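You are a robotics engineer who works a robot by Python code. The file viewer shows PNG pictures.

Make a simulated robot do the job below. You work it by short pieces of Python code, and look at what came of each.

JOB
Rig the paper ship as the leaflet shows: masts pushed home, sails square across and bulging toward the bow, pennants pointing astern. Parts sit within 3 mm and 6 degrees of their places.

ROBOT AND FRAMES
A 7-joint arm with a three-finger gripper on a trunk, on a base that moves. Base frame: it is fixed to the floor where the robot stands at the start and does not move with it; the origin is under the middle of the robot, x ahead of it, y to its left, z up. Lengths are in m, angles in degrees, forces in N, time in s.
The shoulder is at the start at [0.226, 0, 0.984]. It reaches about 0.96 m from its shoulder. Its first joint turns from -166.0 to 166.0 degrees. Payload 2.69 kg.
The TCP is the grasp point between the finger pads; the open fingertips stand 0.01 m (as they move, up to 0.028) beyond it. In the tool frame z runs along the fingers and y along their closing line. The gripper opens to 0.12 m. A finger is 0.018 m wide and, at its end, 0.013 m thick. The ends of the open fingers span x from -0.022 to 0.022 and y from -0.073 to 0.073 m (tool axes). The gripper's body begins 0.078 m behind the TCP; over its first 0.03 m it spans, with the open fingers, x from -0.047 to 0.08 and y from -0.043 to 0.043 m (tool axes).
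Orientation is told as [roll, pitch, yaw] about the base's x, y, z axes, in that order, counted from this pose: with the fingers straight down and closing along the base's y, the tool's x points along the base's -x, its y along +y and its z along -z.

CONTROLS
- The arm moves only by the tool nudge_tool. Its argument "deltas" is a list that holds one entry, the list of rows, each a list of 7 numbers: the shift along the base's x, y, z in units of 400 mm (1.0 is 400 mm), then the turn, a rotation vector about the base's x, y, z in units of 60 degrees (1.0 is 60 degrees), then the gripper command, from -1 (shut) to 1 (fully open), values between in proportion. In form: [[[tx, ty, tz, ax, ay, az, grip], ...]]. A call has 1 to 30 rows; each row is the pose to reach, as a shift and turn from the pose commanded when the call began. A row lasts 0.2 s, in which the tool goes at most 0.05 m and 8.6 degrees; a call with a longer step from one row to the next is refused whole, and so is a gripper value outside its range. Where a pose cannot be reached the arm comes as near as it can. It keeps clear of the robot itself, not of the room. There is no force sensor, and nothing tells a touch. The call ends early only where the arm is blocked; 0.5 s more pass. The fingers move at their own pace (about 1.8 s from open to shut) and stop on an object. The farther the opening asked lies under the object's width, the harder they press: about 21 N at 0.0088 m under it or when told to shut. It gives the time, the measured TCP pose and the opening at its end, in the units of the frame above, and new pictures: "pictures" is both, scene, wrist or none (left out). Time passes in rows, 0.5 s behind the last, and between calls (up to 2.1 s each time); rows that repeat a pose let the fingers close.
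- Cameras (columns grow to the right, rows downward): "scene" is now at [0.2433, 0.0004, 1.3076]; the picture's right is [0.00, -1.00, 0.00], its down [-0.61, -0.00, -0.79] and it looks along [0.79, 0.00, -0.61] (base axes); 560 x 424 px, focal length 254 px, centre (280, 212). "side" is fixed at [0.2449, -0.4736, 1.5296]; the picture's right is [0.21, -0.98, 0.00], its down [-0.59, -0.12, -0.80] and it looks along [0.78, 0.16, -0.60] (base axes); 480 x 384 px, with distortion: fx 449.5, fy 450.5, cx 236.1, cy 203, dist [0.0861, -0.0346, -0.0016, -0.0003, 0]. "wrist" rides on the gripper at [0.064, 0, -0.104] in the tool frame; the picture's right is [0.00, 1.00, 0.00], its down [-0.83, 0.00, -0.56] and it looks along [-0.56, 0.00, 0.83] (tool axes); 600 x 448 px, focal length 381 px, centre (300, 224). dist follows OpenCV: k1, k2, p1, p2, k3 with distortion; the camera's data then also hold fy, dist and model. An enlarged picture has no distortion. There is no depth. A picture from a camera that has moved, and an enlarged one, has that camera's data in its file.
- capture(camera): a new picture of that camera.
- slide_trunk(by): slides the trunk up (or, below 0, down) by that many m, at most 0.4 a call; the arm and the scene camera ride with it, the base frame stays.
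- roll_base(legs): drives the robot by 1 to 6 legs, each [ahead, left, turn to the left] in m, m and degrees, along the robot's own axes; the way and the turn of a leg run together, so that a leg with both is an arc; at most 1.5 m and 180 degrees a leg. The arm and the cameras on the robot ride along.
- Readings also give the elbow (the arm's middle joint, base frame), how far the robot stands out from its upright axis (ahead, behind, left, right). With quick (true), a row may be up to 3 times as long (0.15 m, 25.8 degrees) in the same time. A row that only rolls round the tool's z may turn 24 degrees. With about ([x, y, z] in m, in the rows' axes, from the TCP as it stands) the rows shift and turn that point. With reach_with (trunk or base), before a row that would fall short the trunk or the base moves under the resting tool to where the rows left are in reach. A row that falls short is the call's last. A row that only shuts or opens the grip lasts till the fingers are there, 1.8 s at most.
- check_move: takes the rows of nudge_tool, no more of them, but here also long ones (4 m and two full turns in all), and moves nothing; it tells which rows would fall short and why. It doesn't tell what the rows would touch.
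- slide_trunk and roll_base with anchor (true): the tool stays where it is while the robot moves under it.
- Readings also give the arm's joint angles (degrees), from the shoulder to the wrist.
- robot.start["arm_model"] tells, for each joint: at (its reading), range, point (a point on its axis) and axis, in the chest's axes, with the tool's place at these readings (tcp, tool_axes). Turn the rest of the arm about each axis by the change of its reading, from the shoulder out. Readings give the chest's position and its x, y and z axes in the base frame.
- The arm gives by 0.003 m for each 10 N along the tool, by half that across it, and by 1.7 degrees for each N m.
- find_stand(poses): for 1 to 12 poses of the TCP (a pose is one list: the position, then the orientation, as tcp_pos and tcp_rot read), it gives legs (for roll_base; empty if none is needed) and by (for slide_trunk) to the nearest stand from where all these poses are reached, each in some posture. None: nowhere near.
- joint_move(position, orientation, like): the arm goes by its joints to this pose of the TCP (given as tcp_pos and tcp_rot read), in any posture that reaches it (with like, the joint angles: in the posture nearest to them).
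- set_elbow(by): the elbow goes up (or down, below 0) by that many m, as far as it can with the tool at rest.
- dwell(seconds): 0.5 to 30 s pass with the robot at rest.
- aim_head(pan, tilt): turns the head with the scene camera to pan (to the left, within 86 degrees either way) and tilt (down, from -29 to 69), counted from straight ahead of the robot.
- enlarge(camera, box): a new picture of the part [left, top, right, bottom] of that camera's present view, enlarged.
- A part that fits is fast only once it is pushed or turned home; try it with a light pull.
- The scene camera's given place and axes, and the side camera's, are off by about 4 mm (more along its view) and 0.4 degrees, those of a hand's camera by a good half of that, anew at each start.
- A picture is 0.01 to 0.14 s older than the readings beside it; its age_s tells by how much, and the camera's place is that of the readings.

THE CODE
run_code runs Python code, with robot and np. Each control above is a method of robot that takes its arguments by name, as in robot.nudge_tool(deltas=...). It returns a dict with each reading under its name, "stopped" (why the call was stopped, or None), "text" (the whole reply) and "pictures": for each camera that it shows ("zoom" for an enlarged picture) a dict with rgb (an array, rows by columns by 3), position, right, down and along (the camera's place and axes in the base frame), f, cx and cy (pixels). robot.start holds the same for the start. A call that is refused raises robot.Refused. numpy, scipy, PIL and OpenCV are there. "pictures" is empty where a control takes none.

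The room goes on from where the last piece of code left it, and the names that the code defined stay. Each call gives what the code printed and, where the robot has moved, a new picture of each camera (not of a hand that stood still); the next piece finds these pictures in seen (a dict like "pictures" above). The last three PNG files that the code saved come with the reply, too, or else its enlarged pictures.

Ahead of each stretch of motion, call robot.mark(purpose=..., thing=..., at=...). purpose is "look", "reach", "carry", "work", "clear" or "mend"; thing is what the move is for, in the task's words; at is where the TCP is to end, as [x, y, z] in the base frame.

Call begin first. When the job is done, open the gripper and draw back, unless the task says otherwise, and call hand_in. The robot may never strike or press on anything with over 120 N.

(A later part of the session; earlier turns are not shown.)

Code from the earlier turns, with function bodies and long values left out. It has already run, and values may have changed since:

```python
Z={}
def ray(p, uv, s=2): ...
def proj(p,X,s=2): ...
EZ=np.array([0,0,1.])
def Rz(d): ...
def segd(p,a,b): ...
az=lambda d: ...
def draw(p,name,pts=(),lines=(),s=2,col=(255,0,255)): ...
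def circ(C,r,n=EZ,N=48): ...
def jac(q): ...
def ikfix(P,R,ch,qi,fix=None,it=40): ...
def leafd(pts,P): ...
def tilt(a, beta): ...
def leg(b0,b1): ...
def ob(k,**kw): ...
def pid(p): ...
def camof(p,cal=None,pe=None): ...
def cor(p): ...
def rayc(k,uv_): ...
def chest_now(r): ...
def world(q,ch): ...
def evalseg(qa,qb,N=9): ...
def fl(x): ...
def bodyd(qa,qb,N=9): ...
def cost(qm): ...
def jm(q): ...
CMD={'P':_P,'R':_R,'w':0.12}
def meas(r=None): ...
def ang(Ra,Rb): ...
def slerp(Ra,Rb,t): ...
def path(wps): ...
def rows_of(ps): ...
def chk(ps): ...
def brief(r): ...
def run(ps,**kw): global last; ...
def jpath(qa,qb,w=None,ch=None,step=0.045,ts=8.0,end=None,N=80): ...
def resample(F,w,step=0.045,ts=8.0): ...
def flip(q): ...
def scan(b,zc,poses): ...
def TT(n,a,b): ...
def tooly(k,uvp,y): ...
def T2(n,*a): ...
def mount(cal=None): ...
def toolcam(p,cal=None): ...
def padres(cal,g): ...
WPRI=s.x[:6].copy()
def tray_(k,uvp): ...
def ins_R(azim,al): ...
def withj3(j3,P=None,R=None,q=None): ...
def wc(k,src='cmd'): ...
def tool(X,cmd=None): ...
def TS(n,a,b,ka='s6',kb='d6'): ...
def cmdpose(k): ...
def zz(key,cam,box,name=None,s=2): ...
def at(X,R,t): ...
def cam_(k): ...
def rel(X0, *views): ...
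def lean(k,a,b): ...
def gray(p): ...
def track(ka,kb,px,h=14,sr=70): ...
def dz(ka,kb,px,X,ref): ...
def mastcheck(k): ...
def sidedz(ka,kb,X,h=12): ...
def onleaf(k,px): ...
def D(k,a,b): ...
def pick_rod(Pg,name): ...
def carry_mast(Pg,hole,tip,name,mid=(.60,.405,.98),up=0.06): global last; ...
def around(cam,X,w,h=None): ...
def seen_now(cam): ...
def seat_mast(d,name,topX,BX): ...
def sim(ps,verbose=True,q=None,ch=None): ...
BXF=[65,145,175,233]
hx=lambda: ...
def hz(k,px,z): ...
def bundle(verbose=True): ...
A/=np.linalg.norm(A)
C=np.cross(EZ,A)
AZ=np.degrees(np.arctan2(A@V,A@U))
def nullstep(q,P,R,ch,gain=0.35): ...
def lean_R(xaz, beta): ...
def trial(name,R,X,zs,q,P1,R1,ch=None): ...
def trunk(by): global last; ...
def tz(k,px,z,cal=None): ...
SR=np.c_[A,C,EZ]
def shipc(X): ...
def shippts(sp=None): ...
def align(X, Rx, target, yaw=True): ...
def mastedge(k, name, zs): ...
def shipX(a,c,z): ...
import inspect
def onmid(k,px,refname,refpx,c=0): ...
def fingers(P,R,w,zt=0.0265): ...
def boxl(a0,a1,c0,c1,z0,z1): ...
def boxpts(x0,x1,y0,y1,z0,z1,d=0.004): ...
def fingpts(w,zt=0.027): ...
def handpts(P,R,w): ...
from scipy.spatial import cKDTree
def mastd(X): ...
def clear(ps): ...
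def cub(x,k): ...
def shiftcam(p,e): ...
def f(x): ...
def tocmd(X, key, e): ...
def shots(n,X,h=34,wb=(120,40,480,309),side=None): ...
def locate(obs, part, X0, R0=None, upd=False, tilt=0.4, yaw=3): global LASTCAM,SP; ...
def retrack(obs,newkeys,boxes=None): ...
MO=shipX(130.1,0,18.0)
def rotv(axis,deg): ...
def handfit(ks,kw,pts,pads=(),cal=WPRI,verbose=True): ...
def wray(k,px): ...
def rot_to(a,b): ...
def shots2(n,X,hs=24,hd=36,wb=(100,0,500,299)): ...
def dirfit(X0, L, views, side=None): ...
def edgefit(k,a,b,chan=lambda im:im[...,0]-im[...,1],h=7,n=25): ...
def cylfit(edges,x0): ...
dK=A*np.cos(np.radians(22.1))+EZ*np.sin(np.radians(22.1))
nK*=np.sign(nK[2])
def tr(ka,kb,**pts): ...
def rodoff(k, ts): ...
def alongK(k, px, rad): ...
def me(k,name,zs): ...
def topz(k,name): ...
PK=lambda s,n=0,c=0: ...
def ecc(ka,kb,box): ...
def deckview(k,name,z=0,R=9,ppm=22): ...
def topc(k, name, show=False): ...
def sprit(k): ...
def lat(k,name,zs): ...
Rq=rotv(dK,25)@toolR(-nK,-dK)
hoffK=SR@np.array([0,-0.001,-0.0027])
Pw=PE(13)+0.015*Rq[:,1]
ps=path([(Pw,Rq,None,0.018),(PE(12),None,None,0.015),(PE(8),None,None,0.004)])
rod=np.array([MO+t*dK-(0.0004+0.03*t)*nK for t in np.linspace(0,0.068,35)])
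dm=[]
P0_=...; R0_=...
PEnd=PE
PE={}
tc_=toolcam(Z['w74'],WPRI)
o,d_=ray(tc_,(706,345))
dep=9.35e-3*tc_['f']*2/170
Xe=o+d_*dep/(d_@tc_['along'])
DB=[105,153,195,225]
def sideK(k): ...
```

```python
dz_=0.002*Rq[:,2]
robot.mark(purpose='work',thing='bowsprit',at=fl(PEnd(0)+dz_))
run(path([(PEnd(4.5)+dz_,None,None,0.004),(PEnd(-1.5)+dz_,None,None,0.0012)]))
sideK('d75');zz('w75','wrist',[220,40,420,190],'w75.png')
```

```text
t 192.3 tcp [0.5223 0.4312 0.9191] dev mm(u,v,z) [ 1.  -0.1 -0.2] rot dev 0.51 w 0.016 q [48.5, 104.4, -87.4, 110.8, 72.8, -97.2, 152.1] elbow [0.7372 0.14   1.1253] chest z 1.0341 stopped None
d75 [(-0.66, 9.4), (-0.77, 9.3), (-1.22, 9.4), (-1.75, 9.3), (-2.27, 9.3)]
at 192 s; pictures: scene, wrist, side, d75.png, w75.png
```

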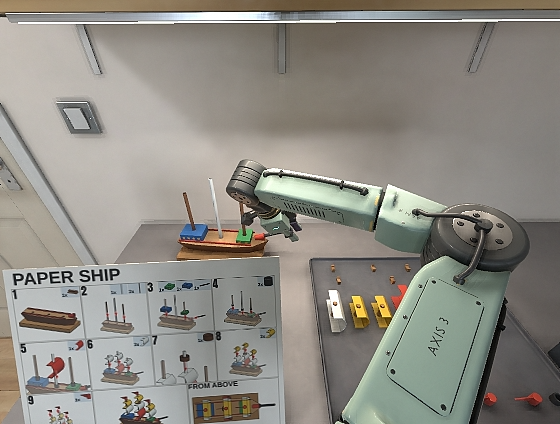

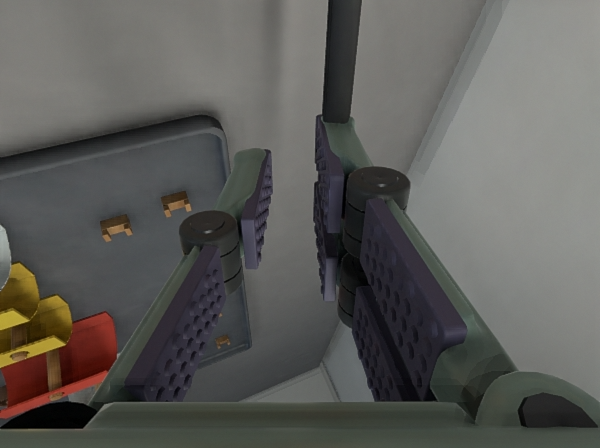

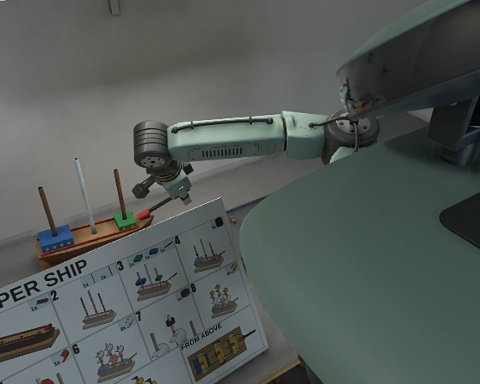

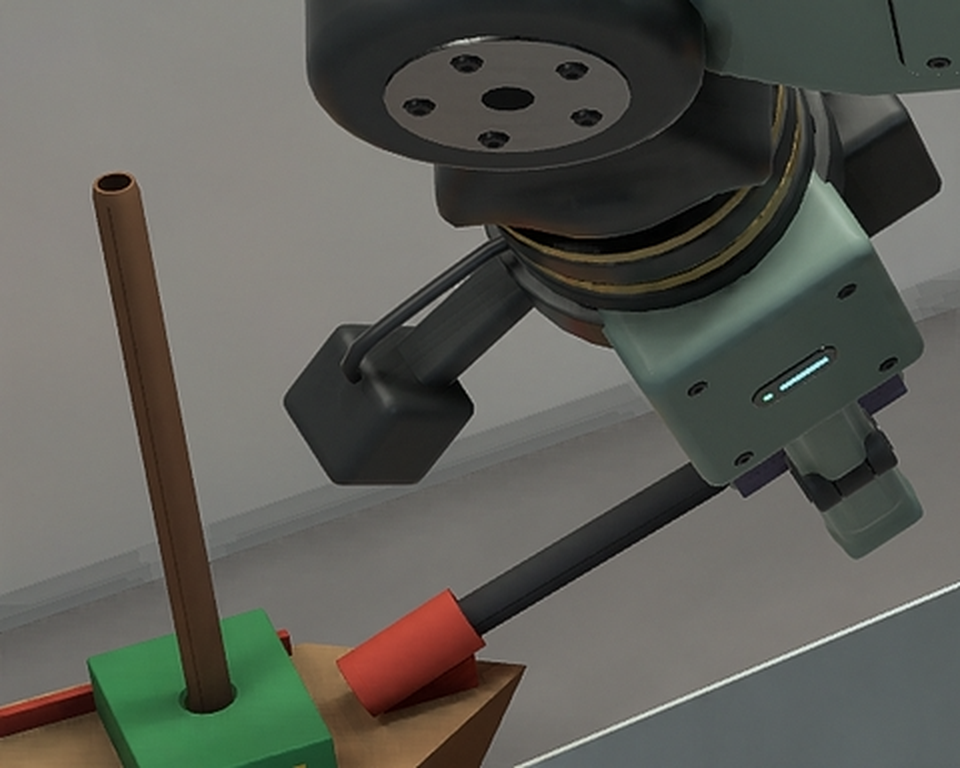

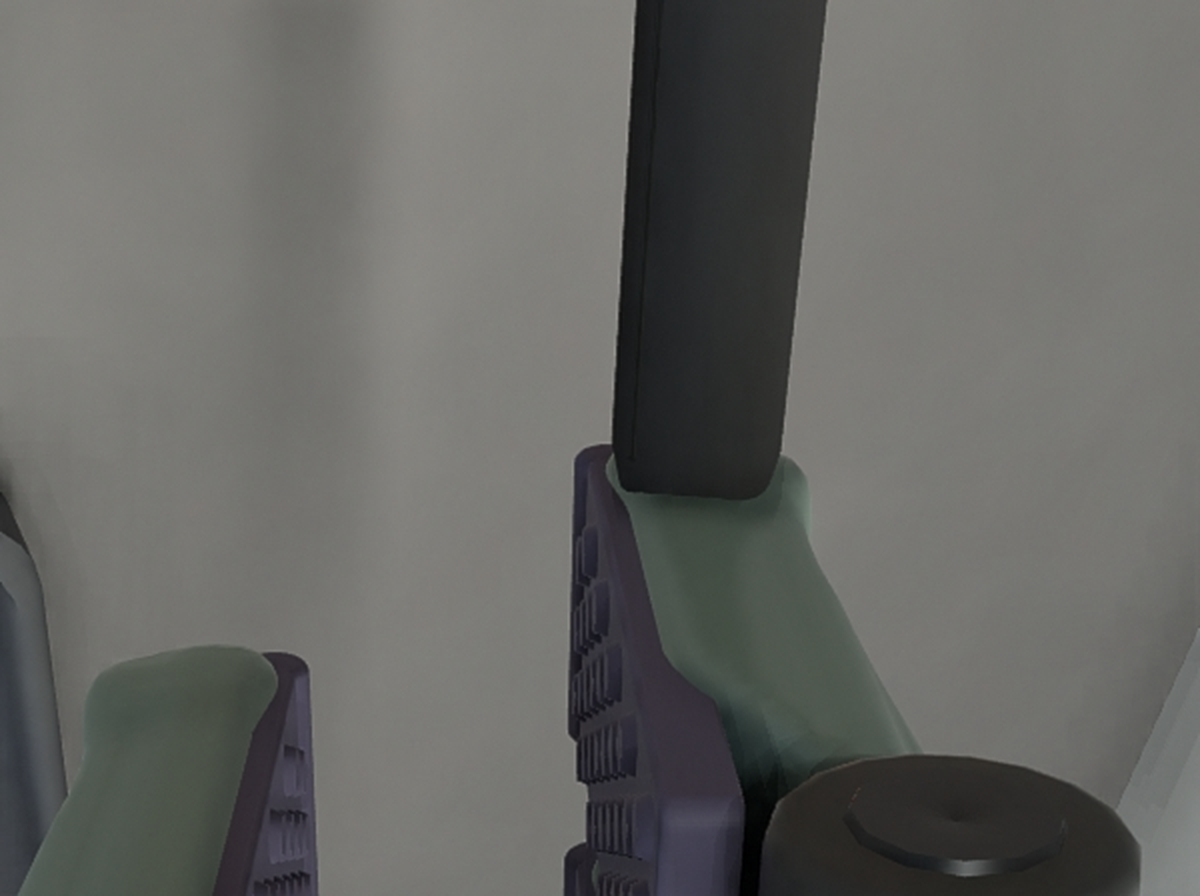

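```python
run(path([(PEnd(-1.8,3.0)+dz_,None,None,0.0015),(PEnd(-6.8,3.0)+dz_,None,None,0.0017),(None,None,None)]))
sideK('d76')
run(path([(PEnd(6,3.0)+dz_,None,None,0.0035)]))
sideK('d77')
tr('d74','d76',bow=(518,668),mast=(115,184));tr('d74','d77',bow=(518,668),rodend=(728,463))
```

```text
t 193.7 tcp [0.5202 0.4329 0.9221] dev mm(u,v,z) [4.9 1.1 2. ] rot dev 0.86 w 0.016 q [47.7, 104.4, -87.5, 110.2, 72.7, -97.8, 152.5] elbow [0.7305 0.1452 1.1274] chest z 1.0345 stopped None
d76 [(0.12, 9.3), (0.12, 9.4), (0.06, 9.4), (0.0, 9.3), (-0.05, 9.3)]
t 194.9 tcp [0.5259 0.4294 0.9246] dev mm(u,v,z) [-1.3 -1.3 -0.3] rot dev 0.32 w 0.016 q [49.3, 104.3, -86.5, 110.8, 73.0, -97.5, 151.1] elbow [0.7356 0.1396 1.125 ] chest z 1.0345 stopped None
d77 [(-0.7, 9.3), (-0.79, 9.3), (-1.18, 9.3), (-1.64, 9.3), (-2.1, 9.3)]
{'bow': [-0.0, 0.0], 'mast': [0.0, -0.0]}
{'bow': [-0.1, -0.0], 'rodend': [-14.9, 10.2]}
at 195 s; pictures: scene, wrist, side, d76.png, d77.png
```

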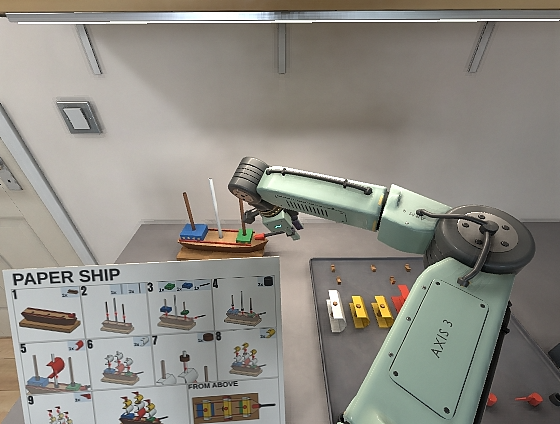

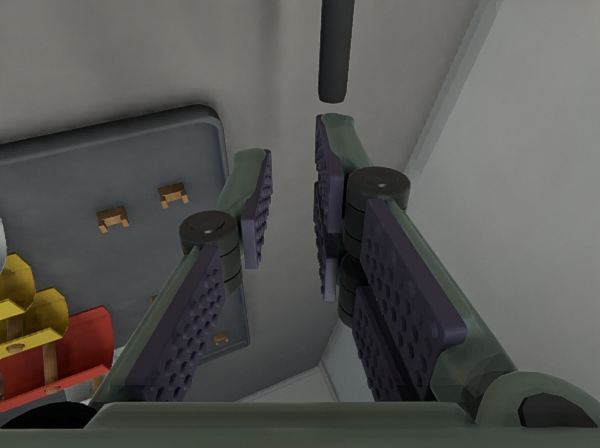

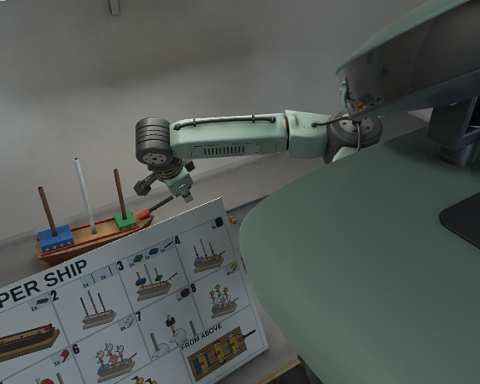

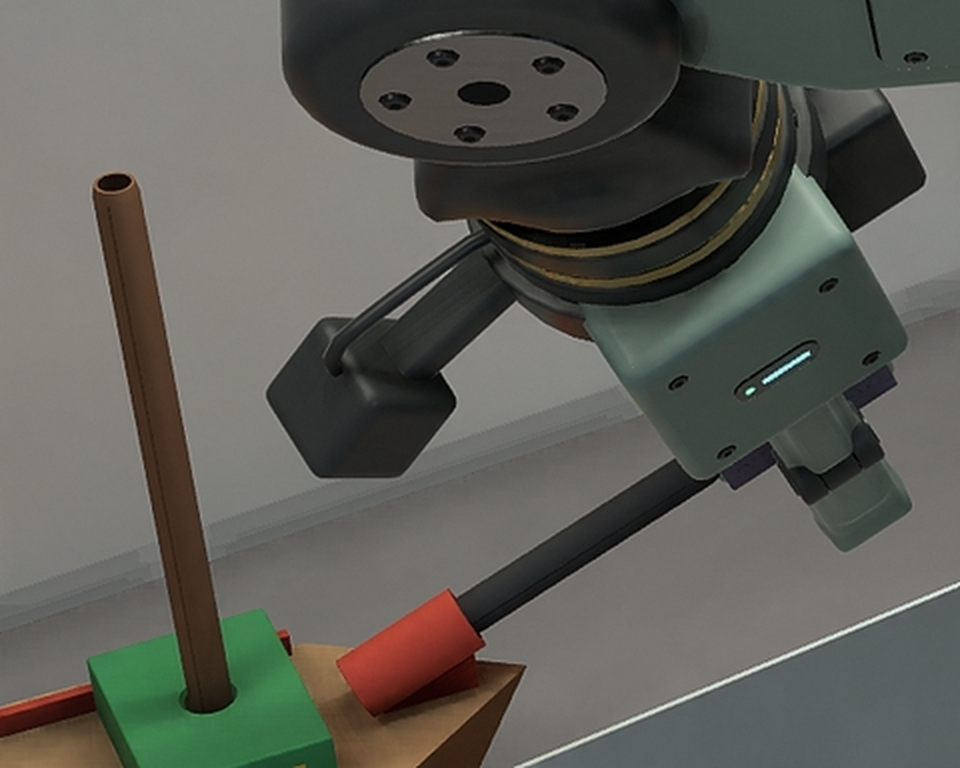

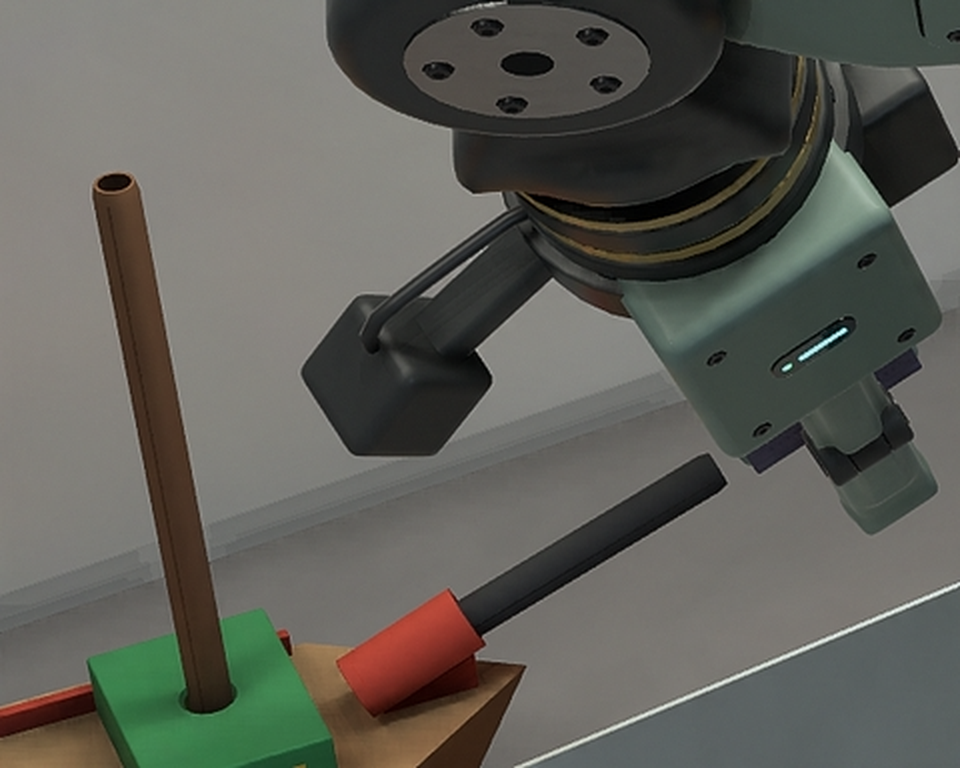

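```python
Rv=lean_R(AZ+180,0);hv=SR@np.array([0,-0.001,-0.0027])
TF=shippts()['tF']
Pf=at(TF-hv,Rv,np.array([0.0065,0,0.007]))
P_,R_=CMD['P'],CMD['R']
F=[(P_,R_),(P_+0.05*EZ+0.005*A,slerp(R_,Rv,0.25)),(Pf+0.05*A+0.03*EZ-0.01*C,slerp(R_,Rv,0.9)),(Pf+0.028*EZ,Rv)]
ps=resample(F,0.019)
sim(ps);clear(ps);chk(ps);clear([(Pf-0.01*EZ,Rv,0.019)])
robot.mark(purpose='mend',thing='fore mast',at=fl(Pf))
run(ps)
shots2(78,shipX(45,0,165),hs=30,hd=0,wb=(150,0,450,224));zz('d78','side',BXF,'d78.png')
```

```text
sim: n 5 q [  27.  111.  -80.   67.  106. -107.  141.] elbow [0.6157 0.1997 1.1683] min elbow z 1.138 leaf 0.139 err 0.0000 wrist top 1.283 margin 8
hand: leaflet 0.149 masts mm {'A': np.float64(130.6), 'M': np.float64(52.8), 'F': np.float64(11.4)} lowest z 0.9350
every row is in reach
hand: leaflet 0.231 masts mm {'A': np.float64(120.3), 'M': np.float64(52.4), 'F': np.float64(3.8)} lowest z 0.9811
t 196.4 tcp [0.3971 0.4642 1.0458] dev mm(u,v,z) [ 0.3 -0.4 -0.3] rot dev 0.24 w 0.0192 q [25.9, 107.9, -75.4, 67.4, 101.8, -110.1, 142.0] elbow [0.6151 0.2047 1.1545] chest z 1.0342 stopped None
at 196 s; pictures: scene, wrist, side, s78.png, w78.png, d78.png
```

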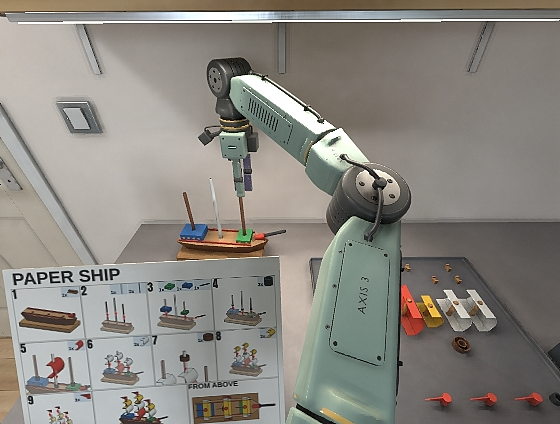

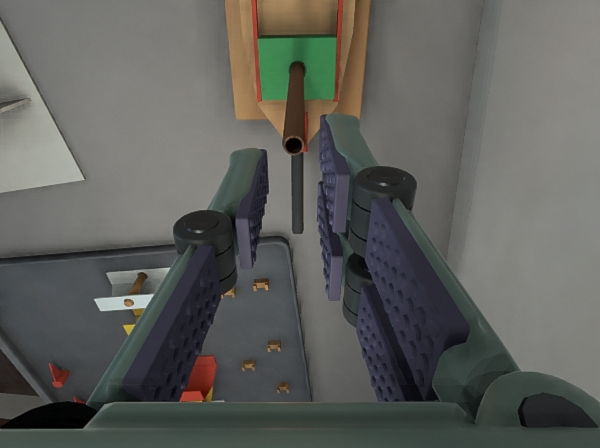

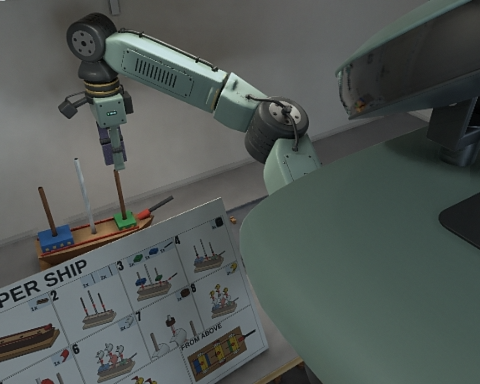

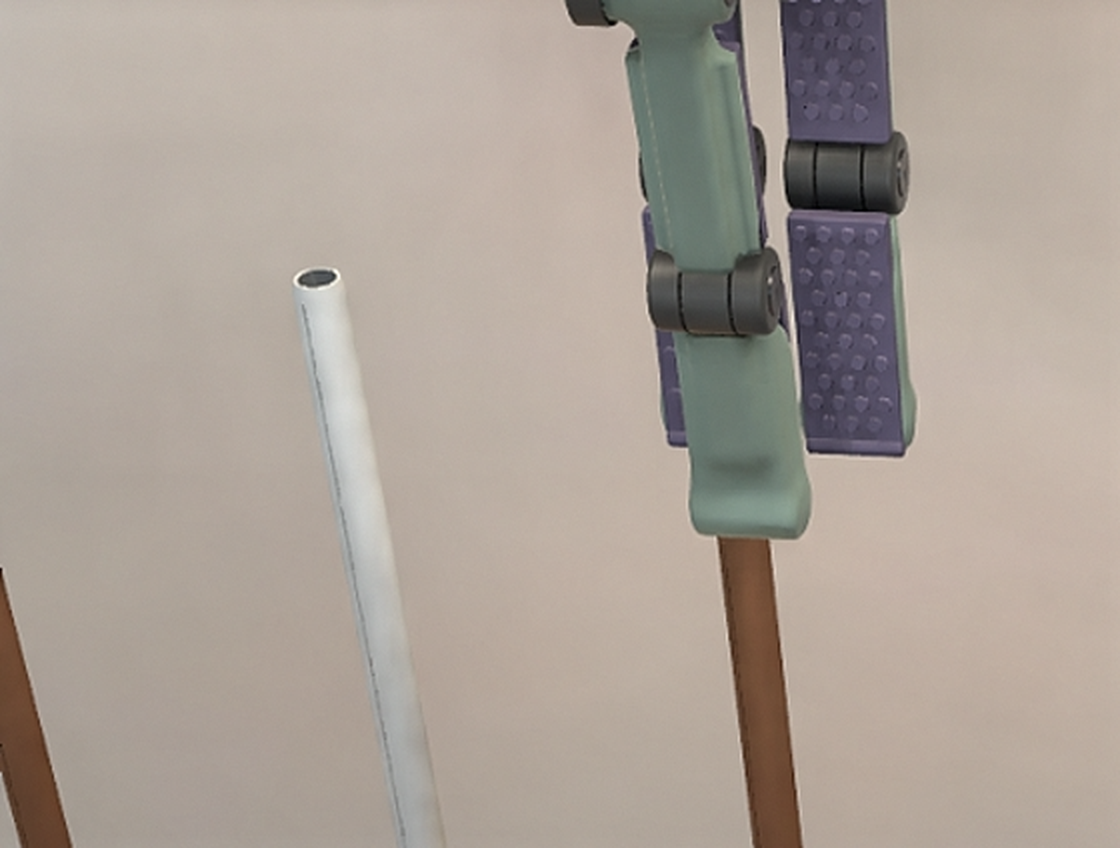

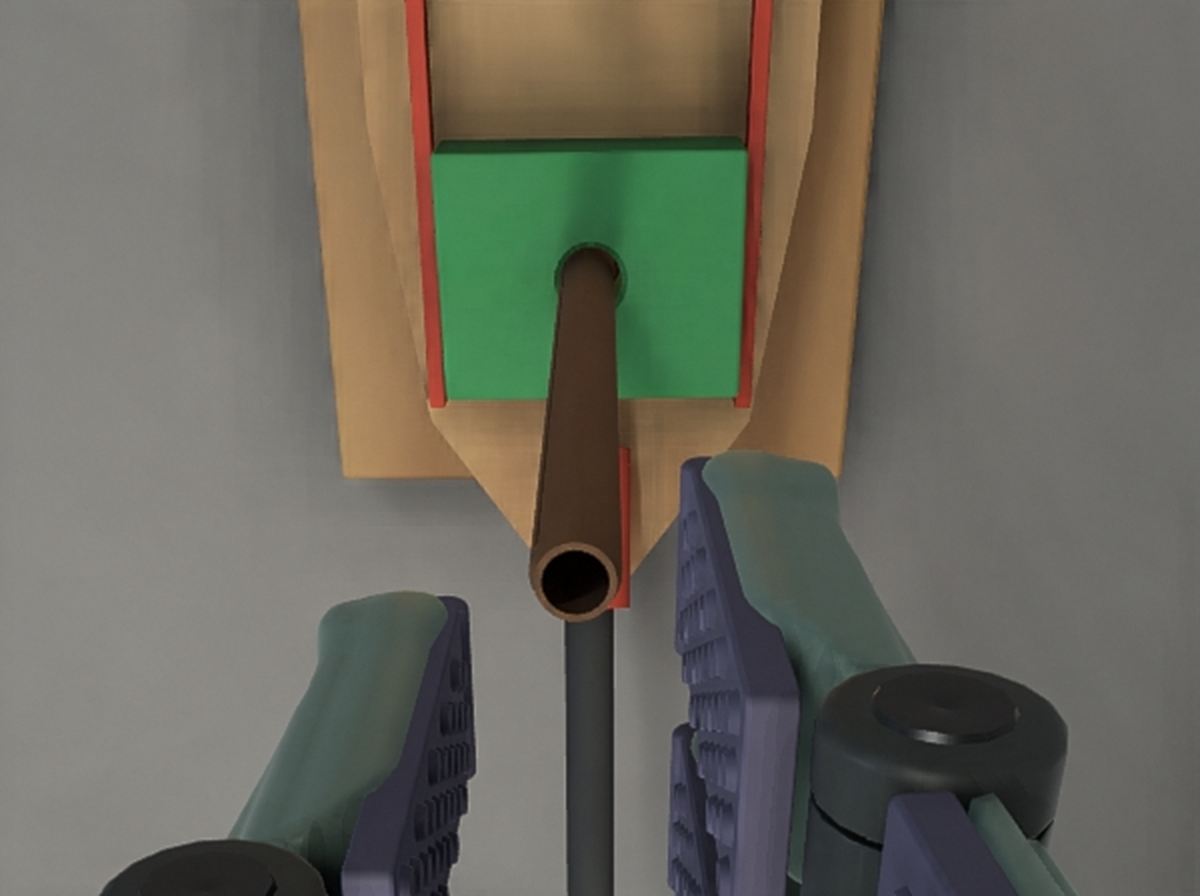

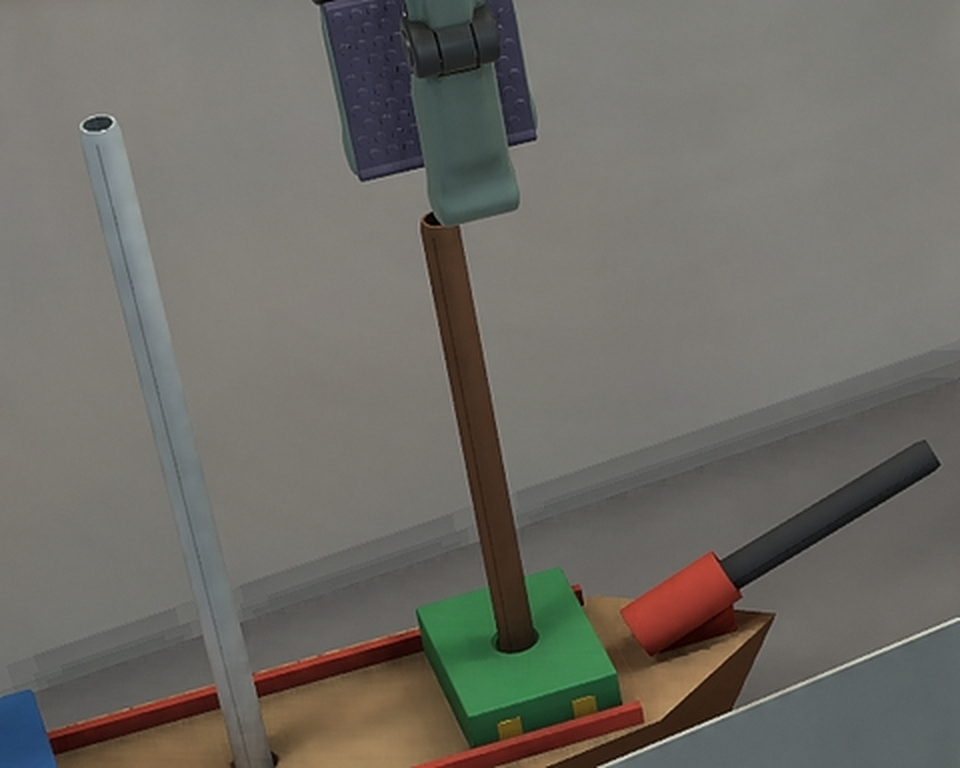

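```python
t=tz('w78',(576,582),0.035);print(t)
Pf=CMD['P']+Rv@(np.array([t[0]-6.5,t[1]+0.2,28])/1000)
run(path([(Pf,None,None,0.012)]))
zz('w79','wrist',[200,120,400,270],'w79.png');zz('d79','side',BXF,'d79.png')
print(me('d79','F',[0.035,0.06,0.09,0.11]))
```

```text
[ 7.187  -0.0136 35.    ]
t 197.5 tcp [0.3962 0.4654 1.0177] dev mm(u,v,z) [ 0.   0.6 -0.4] rot dev 0.34 w 0.0192 q [27.1, 105.2, -75.9, 71.0, 100.2, -107.9, 143.4] elbow [0.623  0.2092 1.138 ] chest z 1.0342 stopped None
 -0.07  -0.13  -0.23  -0.25
at 197 s; pictures: scene, wrist, side, w79.png, d79.png
```

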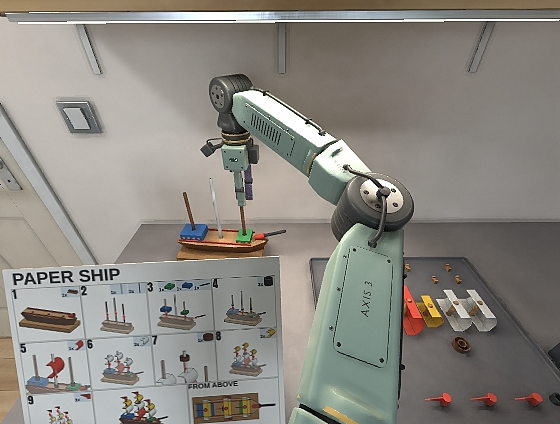

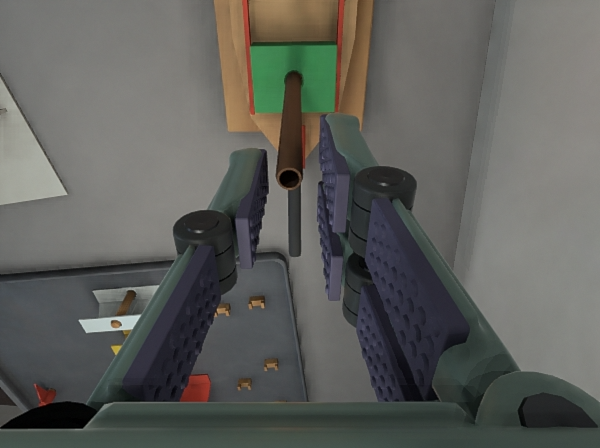

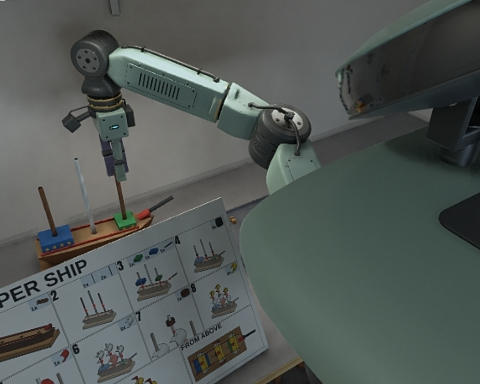

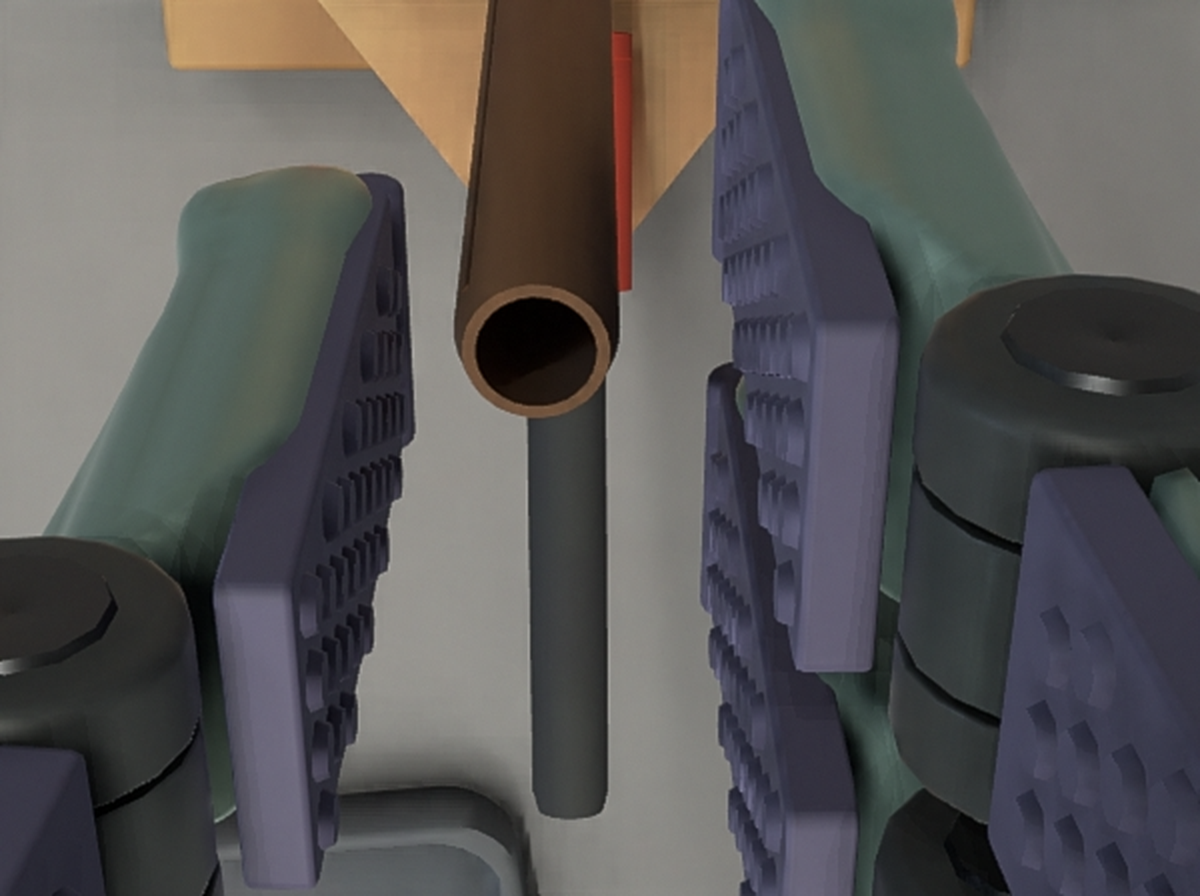

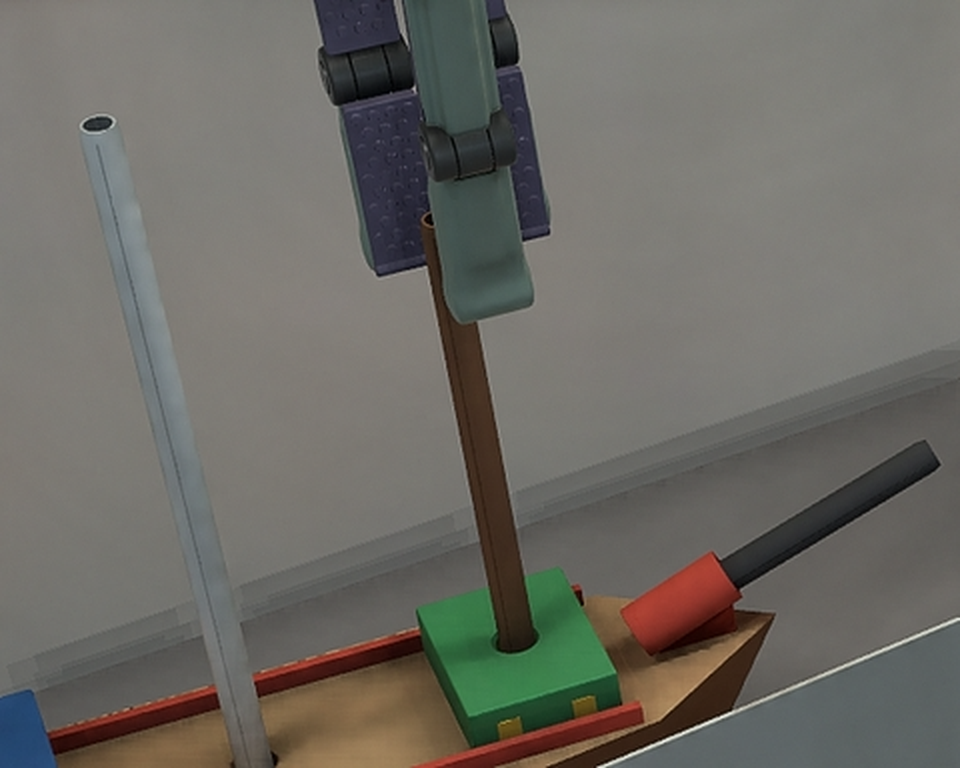

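```python
t=tz('w79',(536,351),0.007);print(t)
Pf=CMD['P']+Rv@(np.array([t[0]-6.5,(t[1]+0.3)*0.9,0])/1000)
robot.mark(purpose='mend',thing='fore mast',at=fl(Pf-0.007*EZ))
run(path([(Pf,None,None),(None,None,0.0),(Pf+0.025*EZ,None,None,0.007),(Pf+0.019*EZ,None,None,0.003),(Pf+0.003*EZ,None,None,0.006)]))
zz('w80','wrist',[200,30,400,180],'w80.png');zz('d80','side',BXF,'d80.png')
print(me('d80','F',[0.035,0.06,0.09,0.11]))
shots2(80,shipX(45,0,90),hs=36,hd=0,wb=None);print(lat('s80','F',[0.035,0.06,0.09,0.11]),lat('s80','M',[0.06,0.09,0.115,0.135]))
```

```text
[ 6.9748 -1.2255  7.    ]
t 200.5 tcp [0.3946 0.464  1.0214] dev mm(u,v,z) [-1.  -0.   0.3] rot dev 0.45 w 0.0094 q [27.0, 105.9, -76.2, 70.6, 100.9, -107.8, 143.3] elbow [0.6222 0.2087 1.1387] chest z 1.0325 stopped None
 -0.63  -0.74  -0.83  -0.90
[-0.14 -0.27 -0.41 -0.53] [nan nan nan nan]
at 201 s; pictures: scene, wrist, side, w80.png, d80.png, s80.png
```

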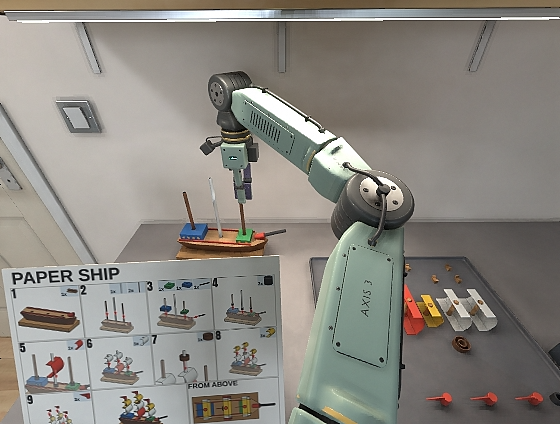

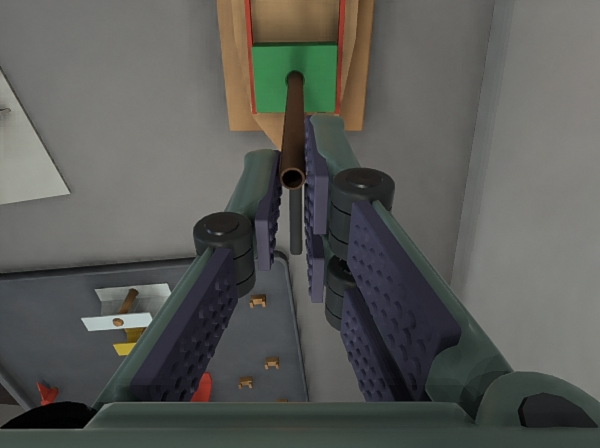

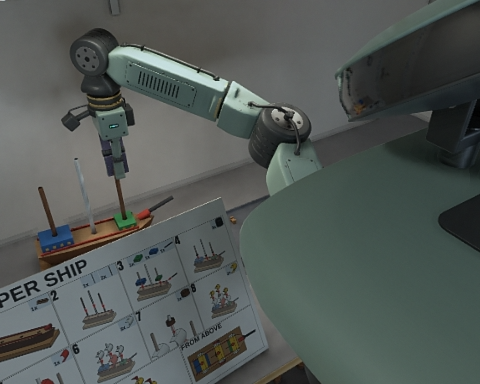

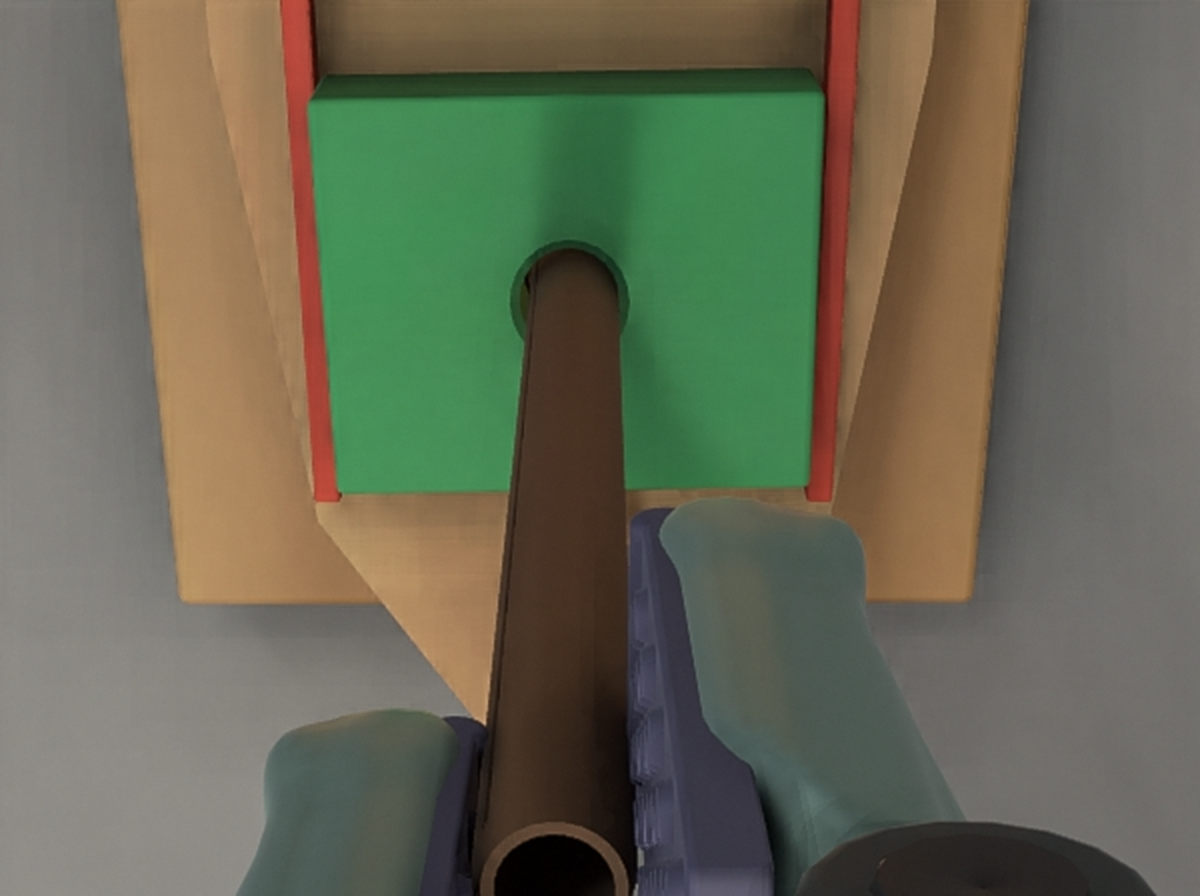

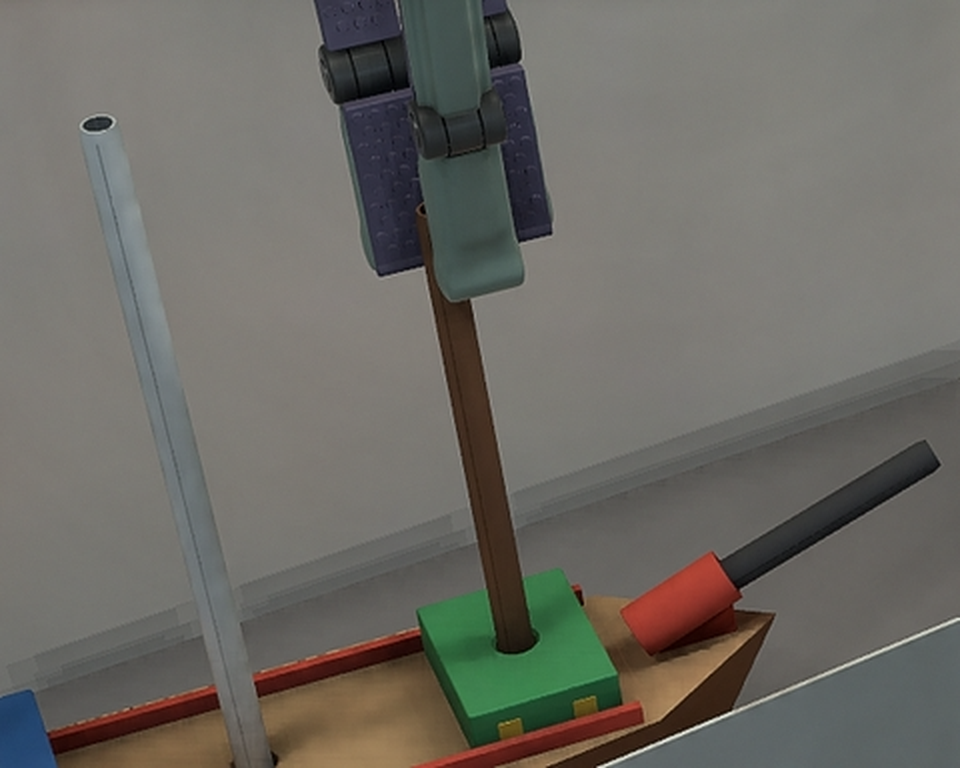

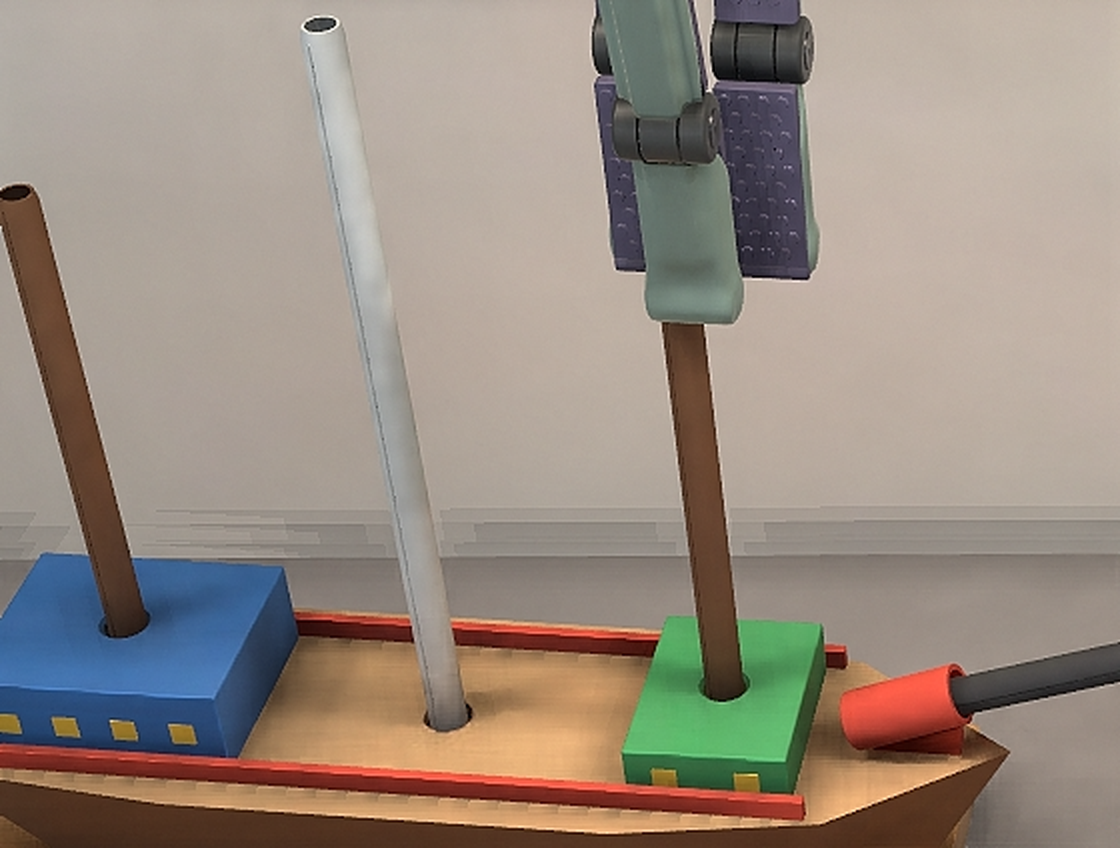

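```python
Pf2=Pf+0.0003*A
robot.mark(purpose='work',thing='fore mast',at=fl(Pf2-0.008*EZ))
run(path([(Pf2-0.008*EZ,None,None,0.0022),(None,None,None)]))
zz('d81','side',BXF);print('pressed',me('d81','F',[0.035,0.06,0.09,0.11]))
robot.mark(purpose='clear',thing='fore mast',at=fl(Pf2+0.035*EZ))
run(path([(Pf2-0.002*EZ,None,None,0.003),(None,None,0.02),(Pf2+0.04*EZ,None,None,0.02)]))
zz('d82','side',BXF,'d82.png');print('free',me('d82','F',[0.035,0.06,0.09,0.11,0.138]),'top',topc('d82','F'),topc('d82','M'),'(seated was (-0.36,0.51); loose (-0.31,-0.08))')
zz('w82','wrist',[200,20,400,170],'w82.png')
```

```text
t 202.0 tcp [0.395  0.4633 1.0178] dev mm(u,v,z) [-1.  -0.8  7.7] rot dev 0.54 w 0.0094 q [28.0, 107.8, -79.4, 71.5, 103.9, -104.9, 143.1] elbow [0.6225 0.2024 1.1495] chest z 1.0329 stopped None
pressed  -0.45  -0.63  -0.83  -0.98
t 203.8 tcp [0.3956 0.4639 1.0578] dev mm(u,v,z) [-0.3 -0.1 -0.3] rot dev 0.30 w 0.0205 q [25.6, 110.5, -77.4, 65.6, 104.7, -109.3, 140.9] elbow [0.6084 0.2003 1.1662] chest z 1.0343 stopped None
free  -0.21  -0.28  -0.36  -0.40  -0.48 top (-0.4, 0.51) (-0.65, -0.24) (seated was (-0.36,0.51); loose (-0.31,-0.08))
at 204 s; pictures: scene, wrist, side, d82.png, w82.png
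```

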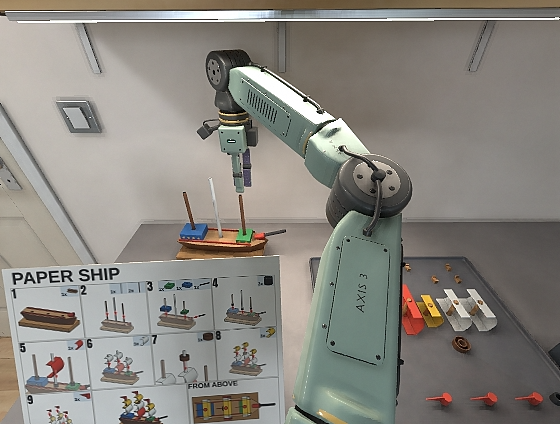

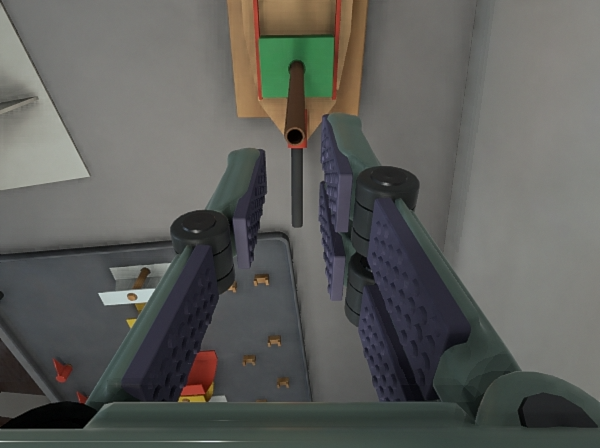

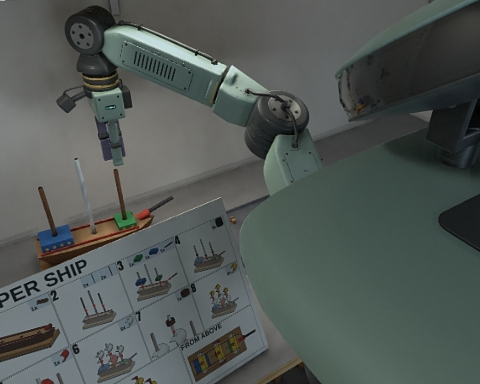

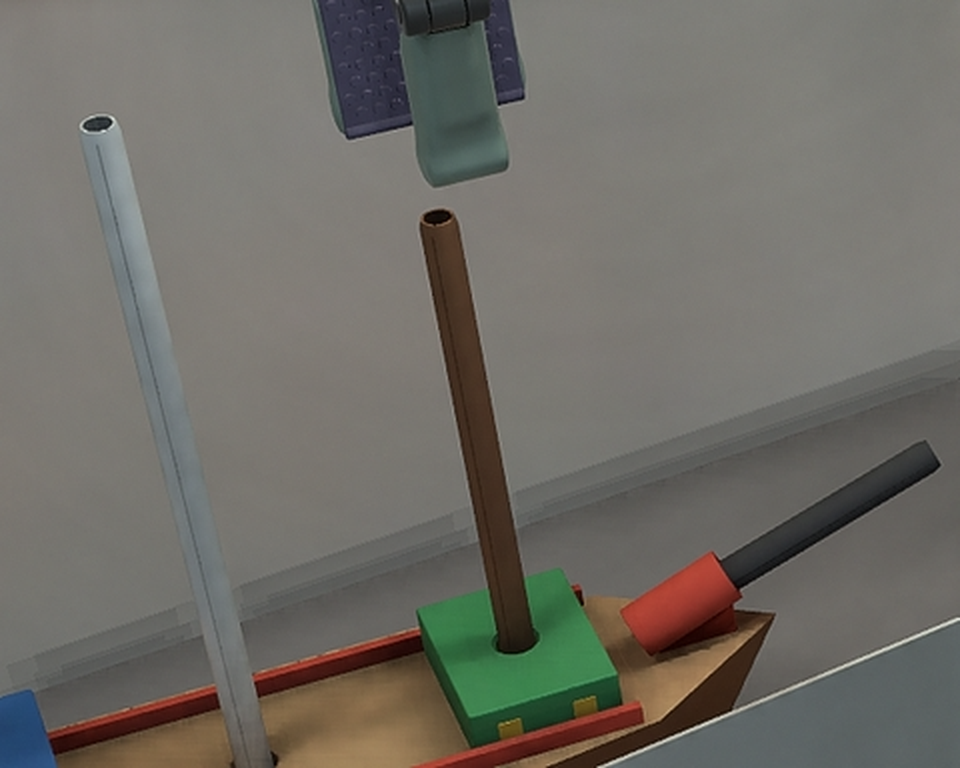

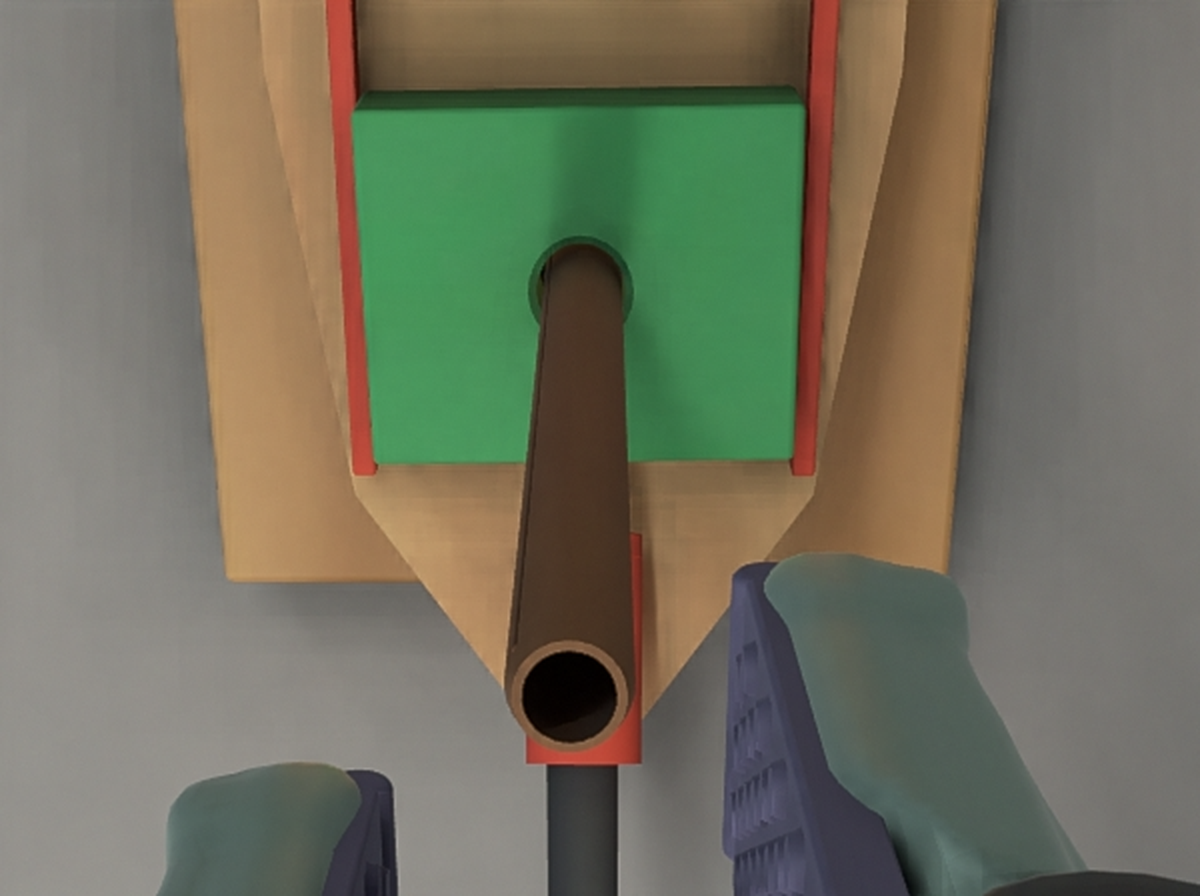

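```python
EKd=MO+0.0639*dK-0.003*nK
gp=np.array([0.0005,0,0.021])
Pg=at(EKd-hoffK,Rq,gp)
P_,R_=CMD['P'],CMD['R']
F=[(P_,R_),(P_+0.05*A-0.01*C-0.003*EZ,slerp(R_,Rq,0.15)),(Pg+0.065*EZ-0.01*C+0.005*A,slerp(R_,Rq,0.75)),(Pg-0.025*Rq[:,2],Rq),(Pg-0.012*Rq[:,2],Rq)]
ps=resample(F,0.019)
sim(ps);clear(ps);chk(ps)
robot.mark(purpose='reach',thing='bowsprit',at=fl(Pg))
run(ps)
sideK('d83');zz('w83','wrist',[200,0,400,150],'w83.png')
```

```text
sim: n 5 q [ 45. 108. -89. 108.  76. -95. 153.] elbow [0.7104 0.1544 1.1459] min elbow z 1.146 leaf 0.112 err 0.0000 wrist top 1.290 margin 8
hand: leaflet 0.127 masts mm {'A': np.float64(141.1), 'M': np.float64(73.7), 'F': np.float64(30.9)} lowest z 0.8953
every row is in reach
t 205.3 tcp [0.4943 0.4399 0.929 ] dev mm(u,v,z) [-1.8 -0.8 -1.4] rot dev 0.42 w 0.0192 q [44.1, 110.1, -90.4, 107.4, 77.8, -94.1, 153.8] elbow [0.7075 0.1552 1.155 ] chest z 1.0315 stopped None
d83 [(-0.73, 9.3), (-0.85, 9.3), (-1.27, 9.3), (-1.78, 9.3), (-2.28, 9.3)]
at 205 s; pictures: scene, wrist, side, d83.png, w83.png
```

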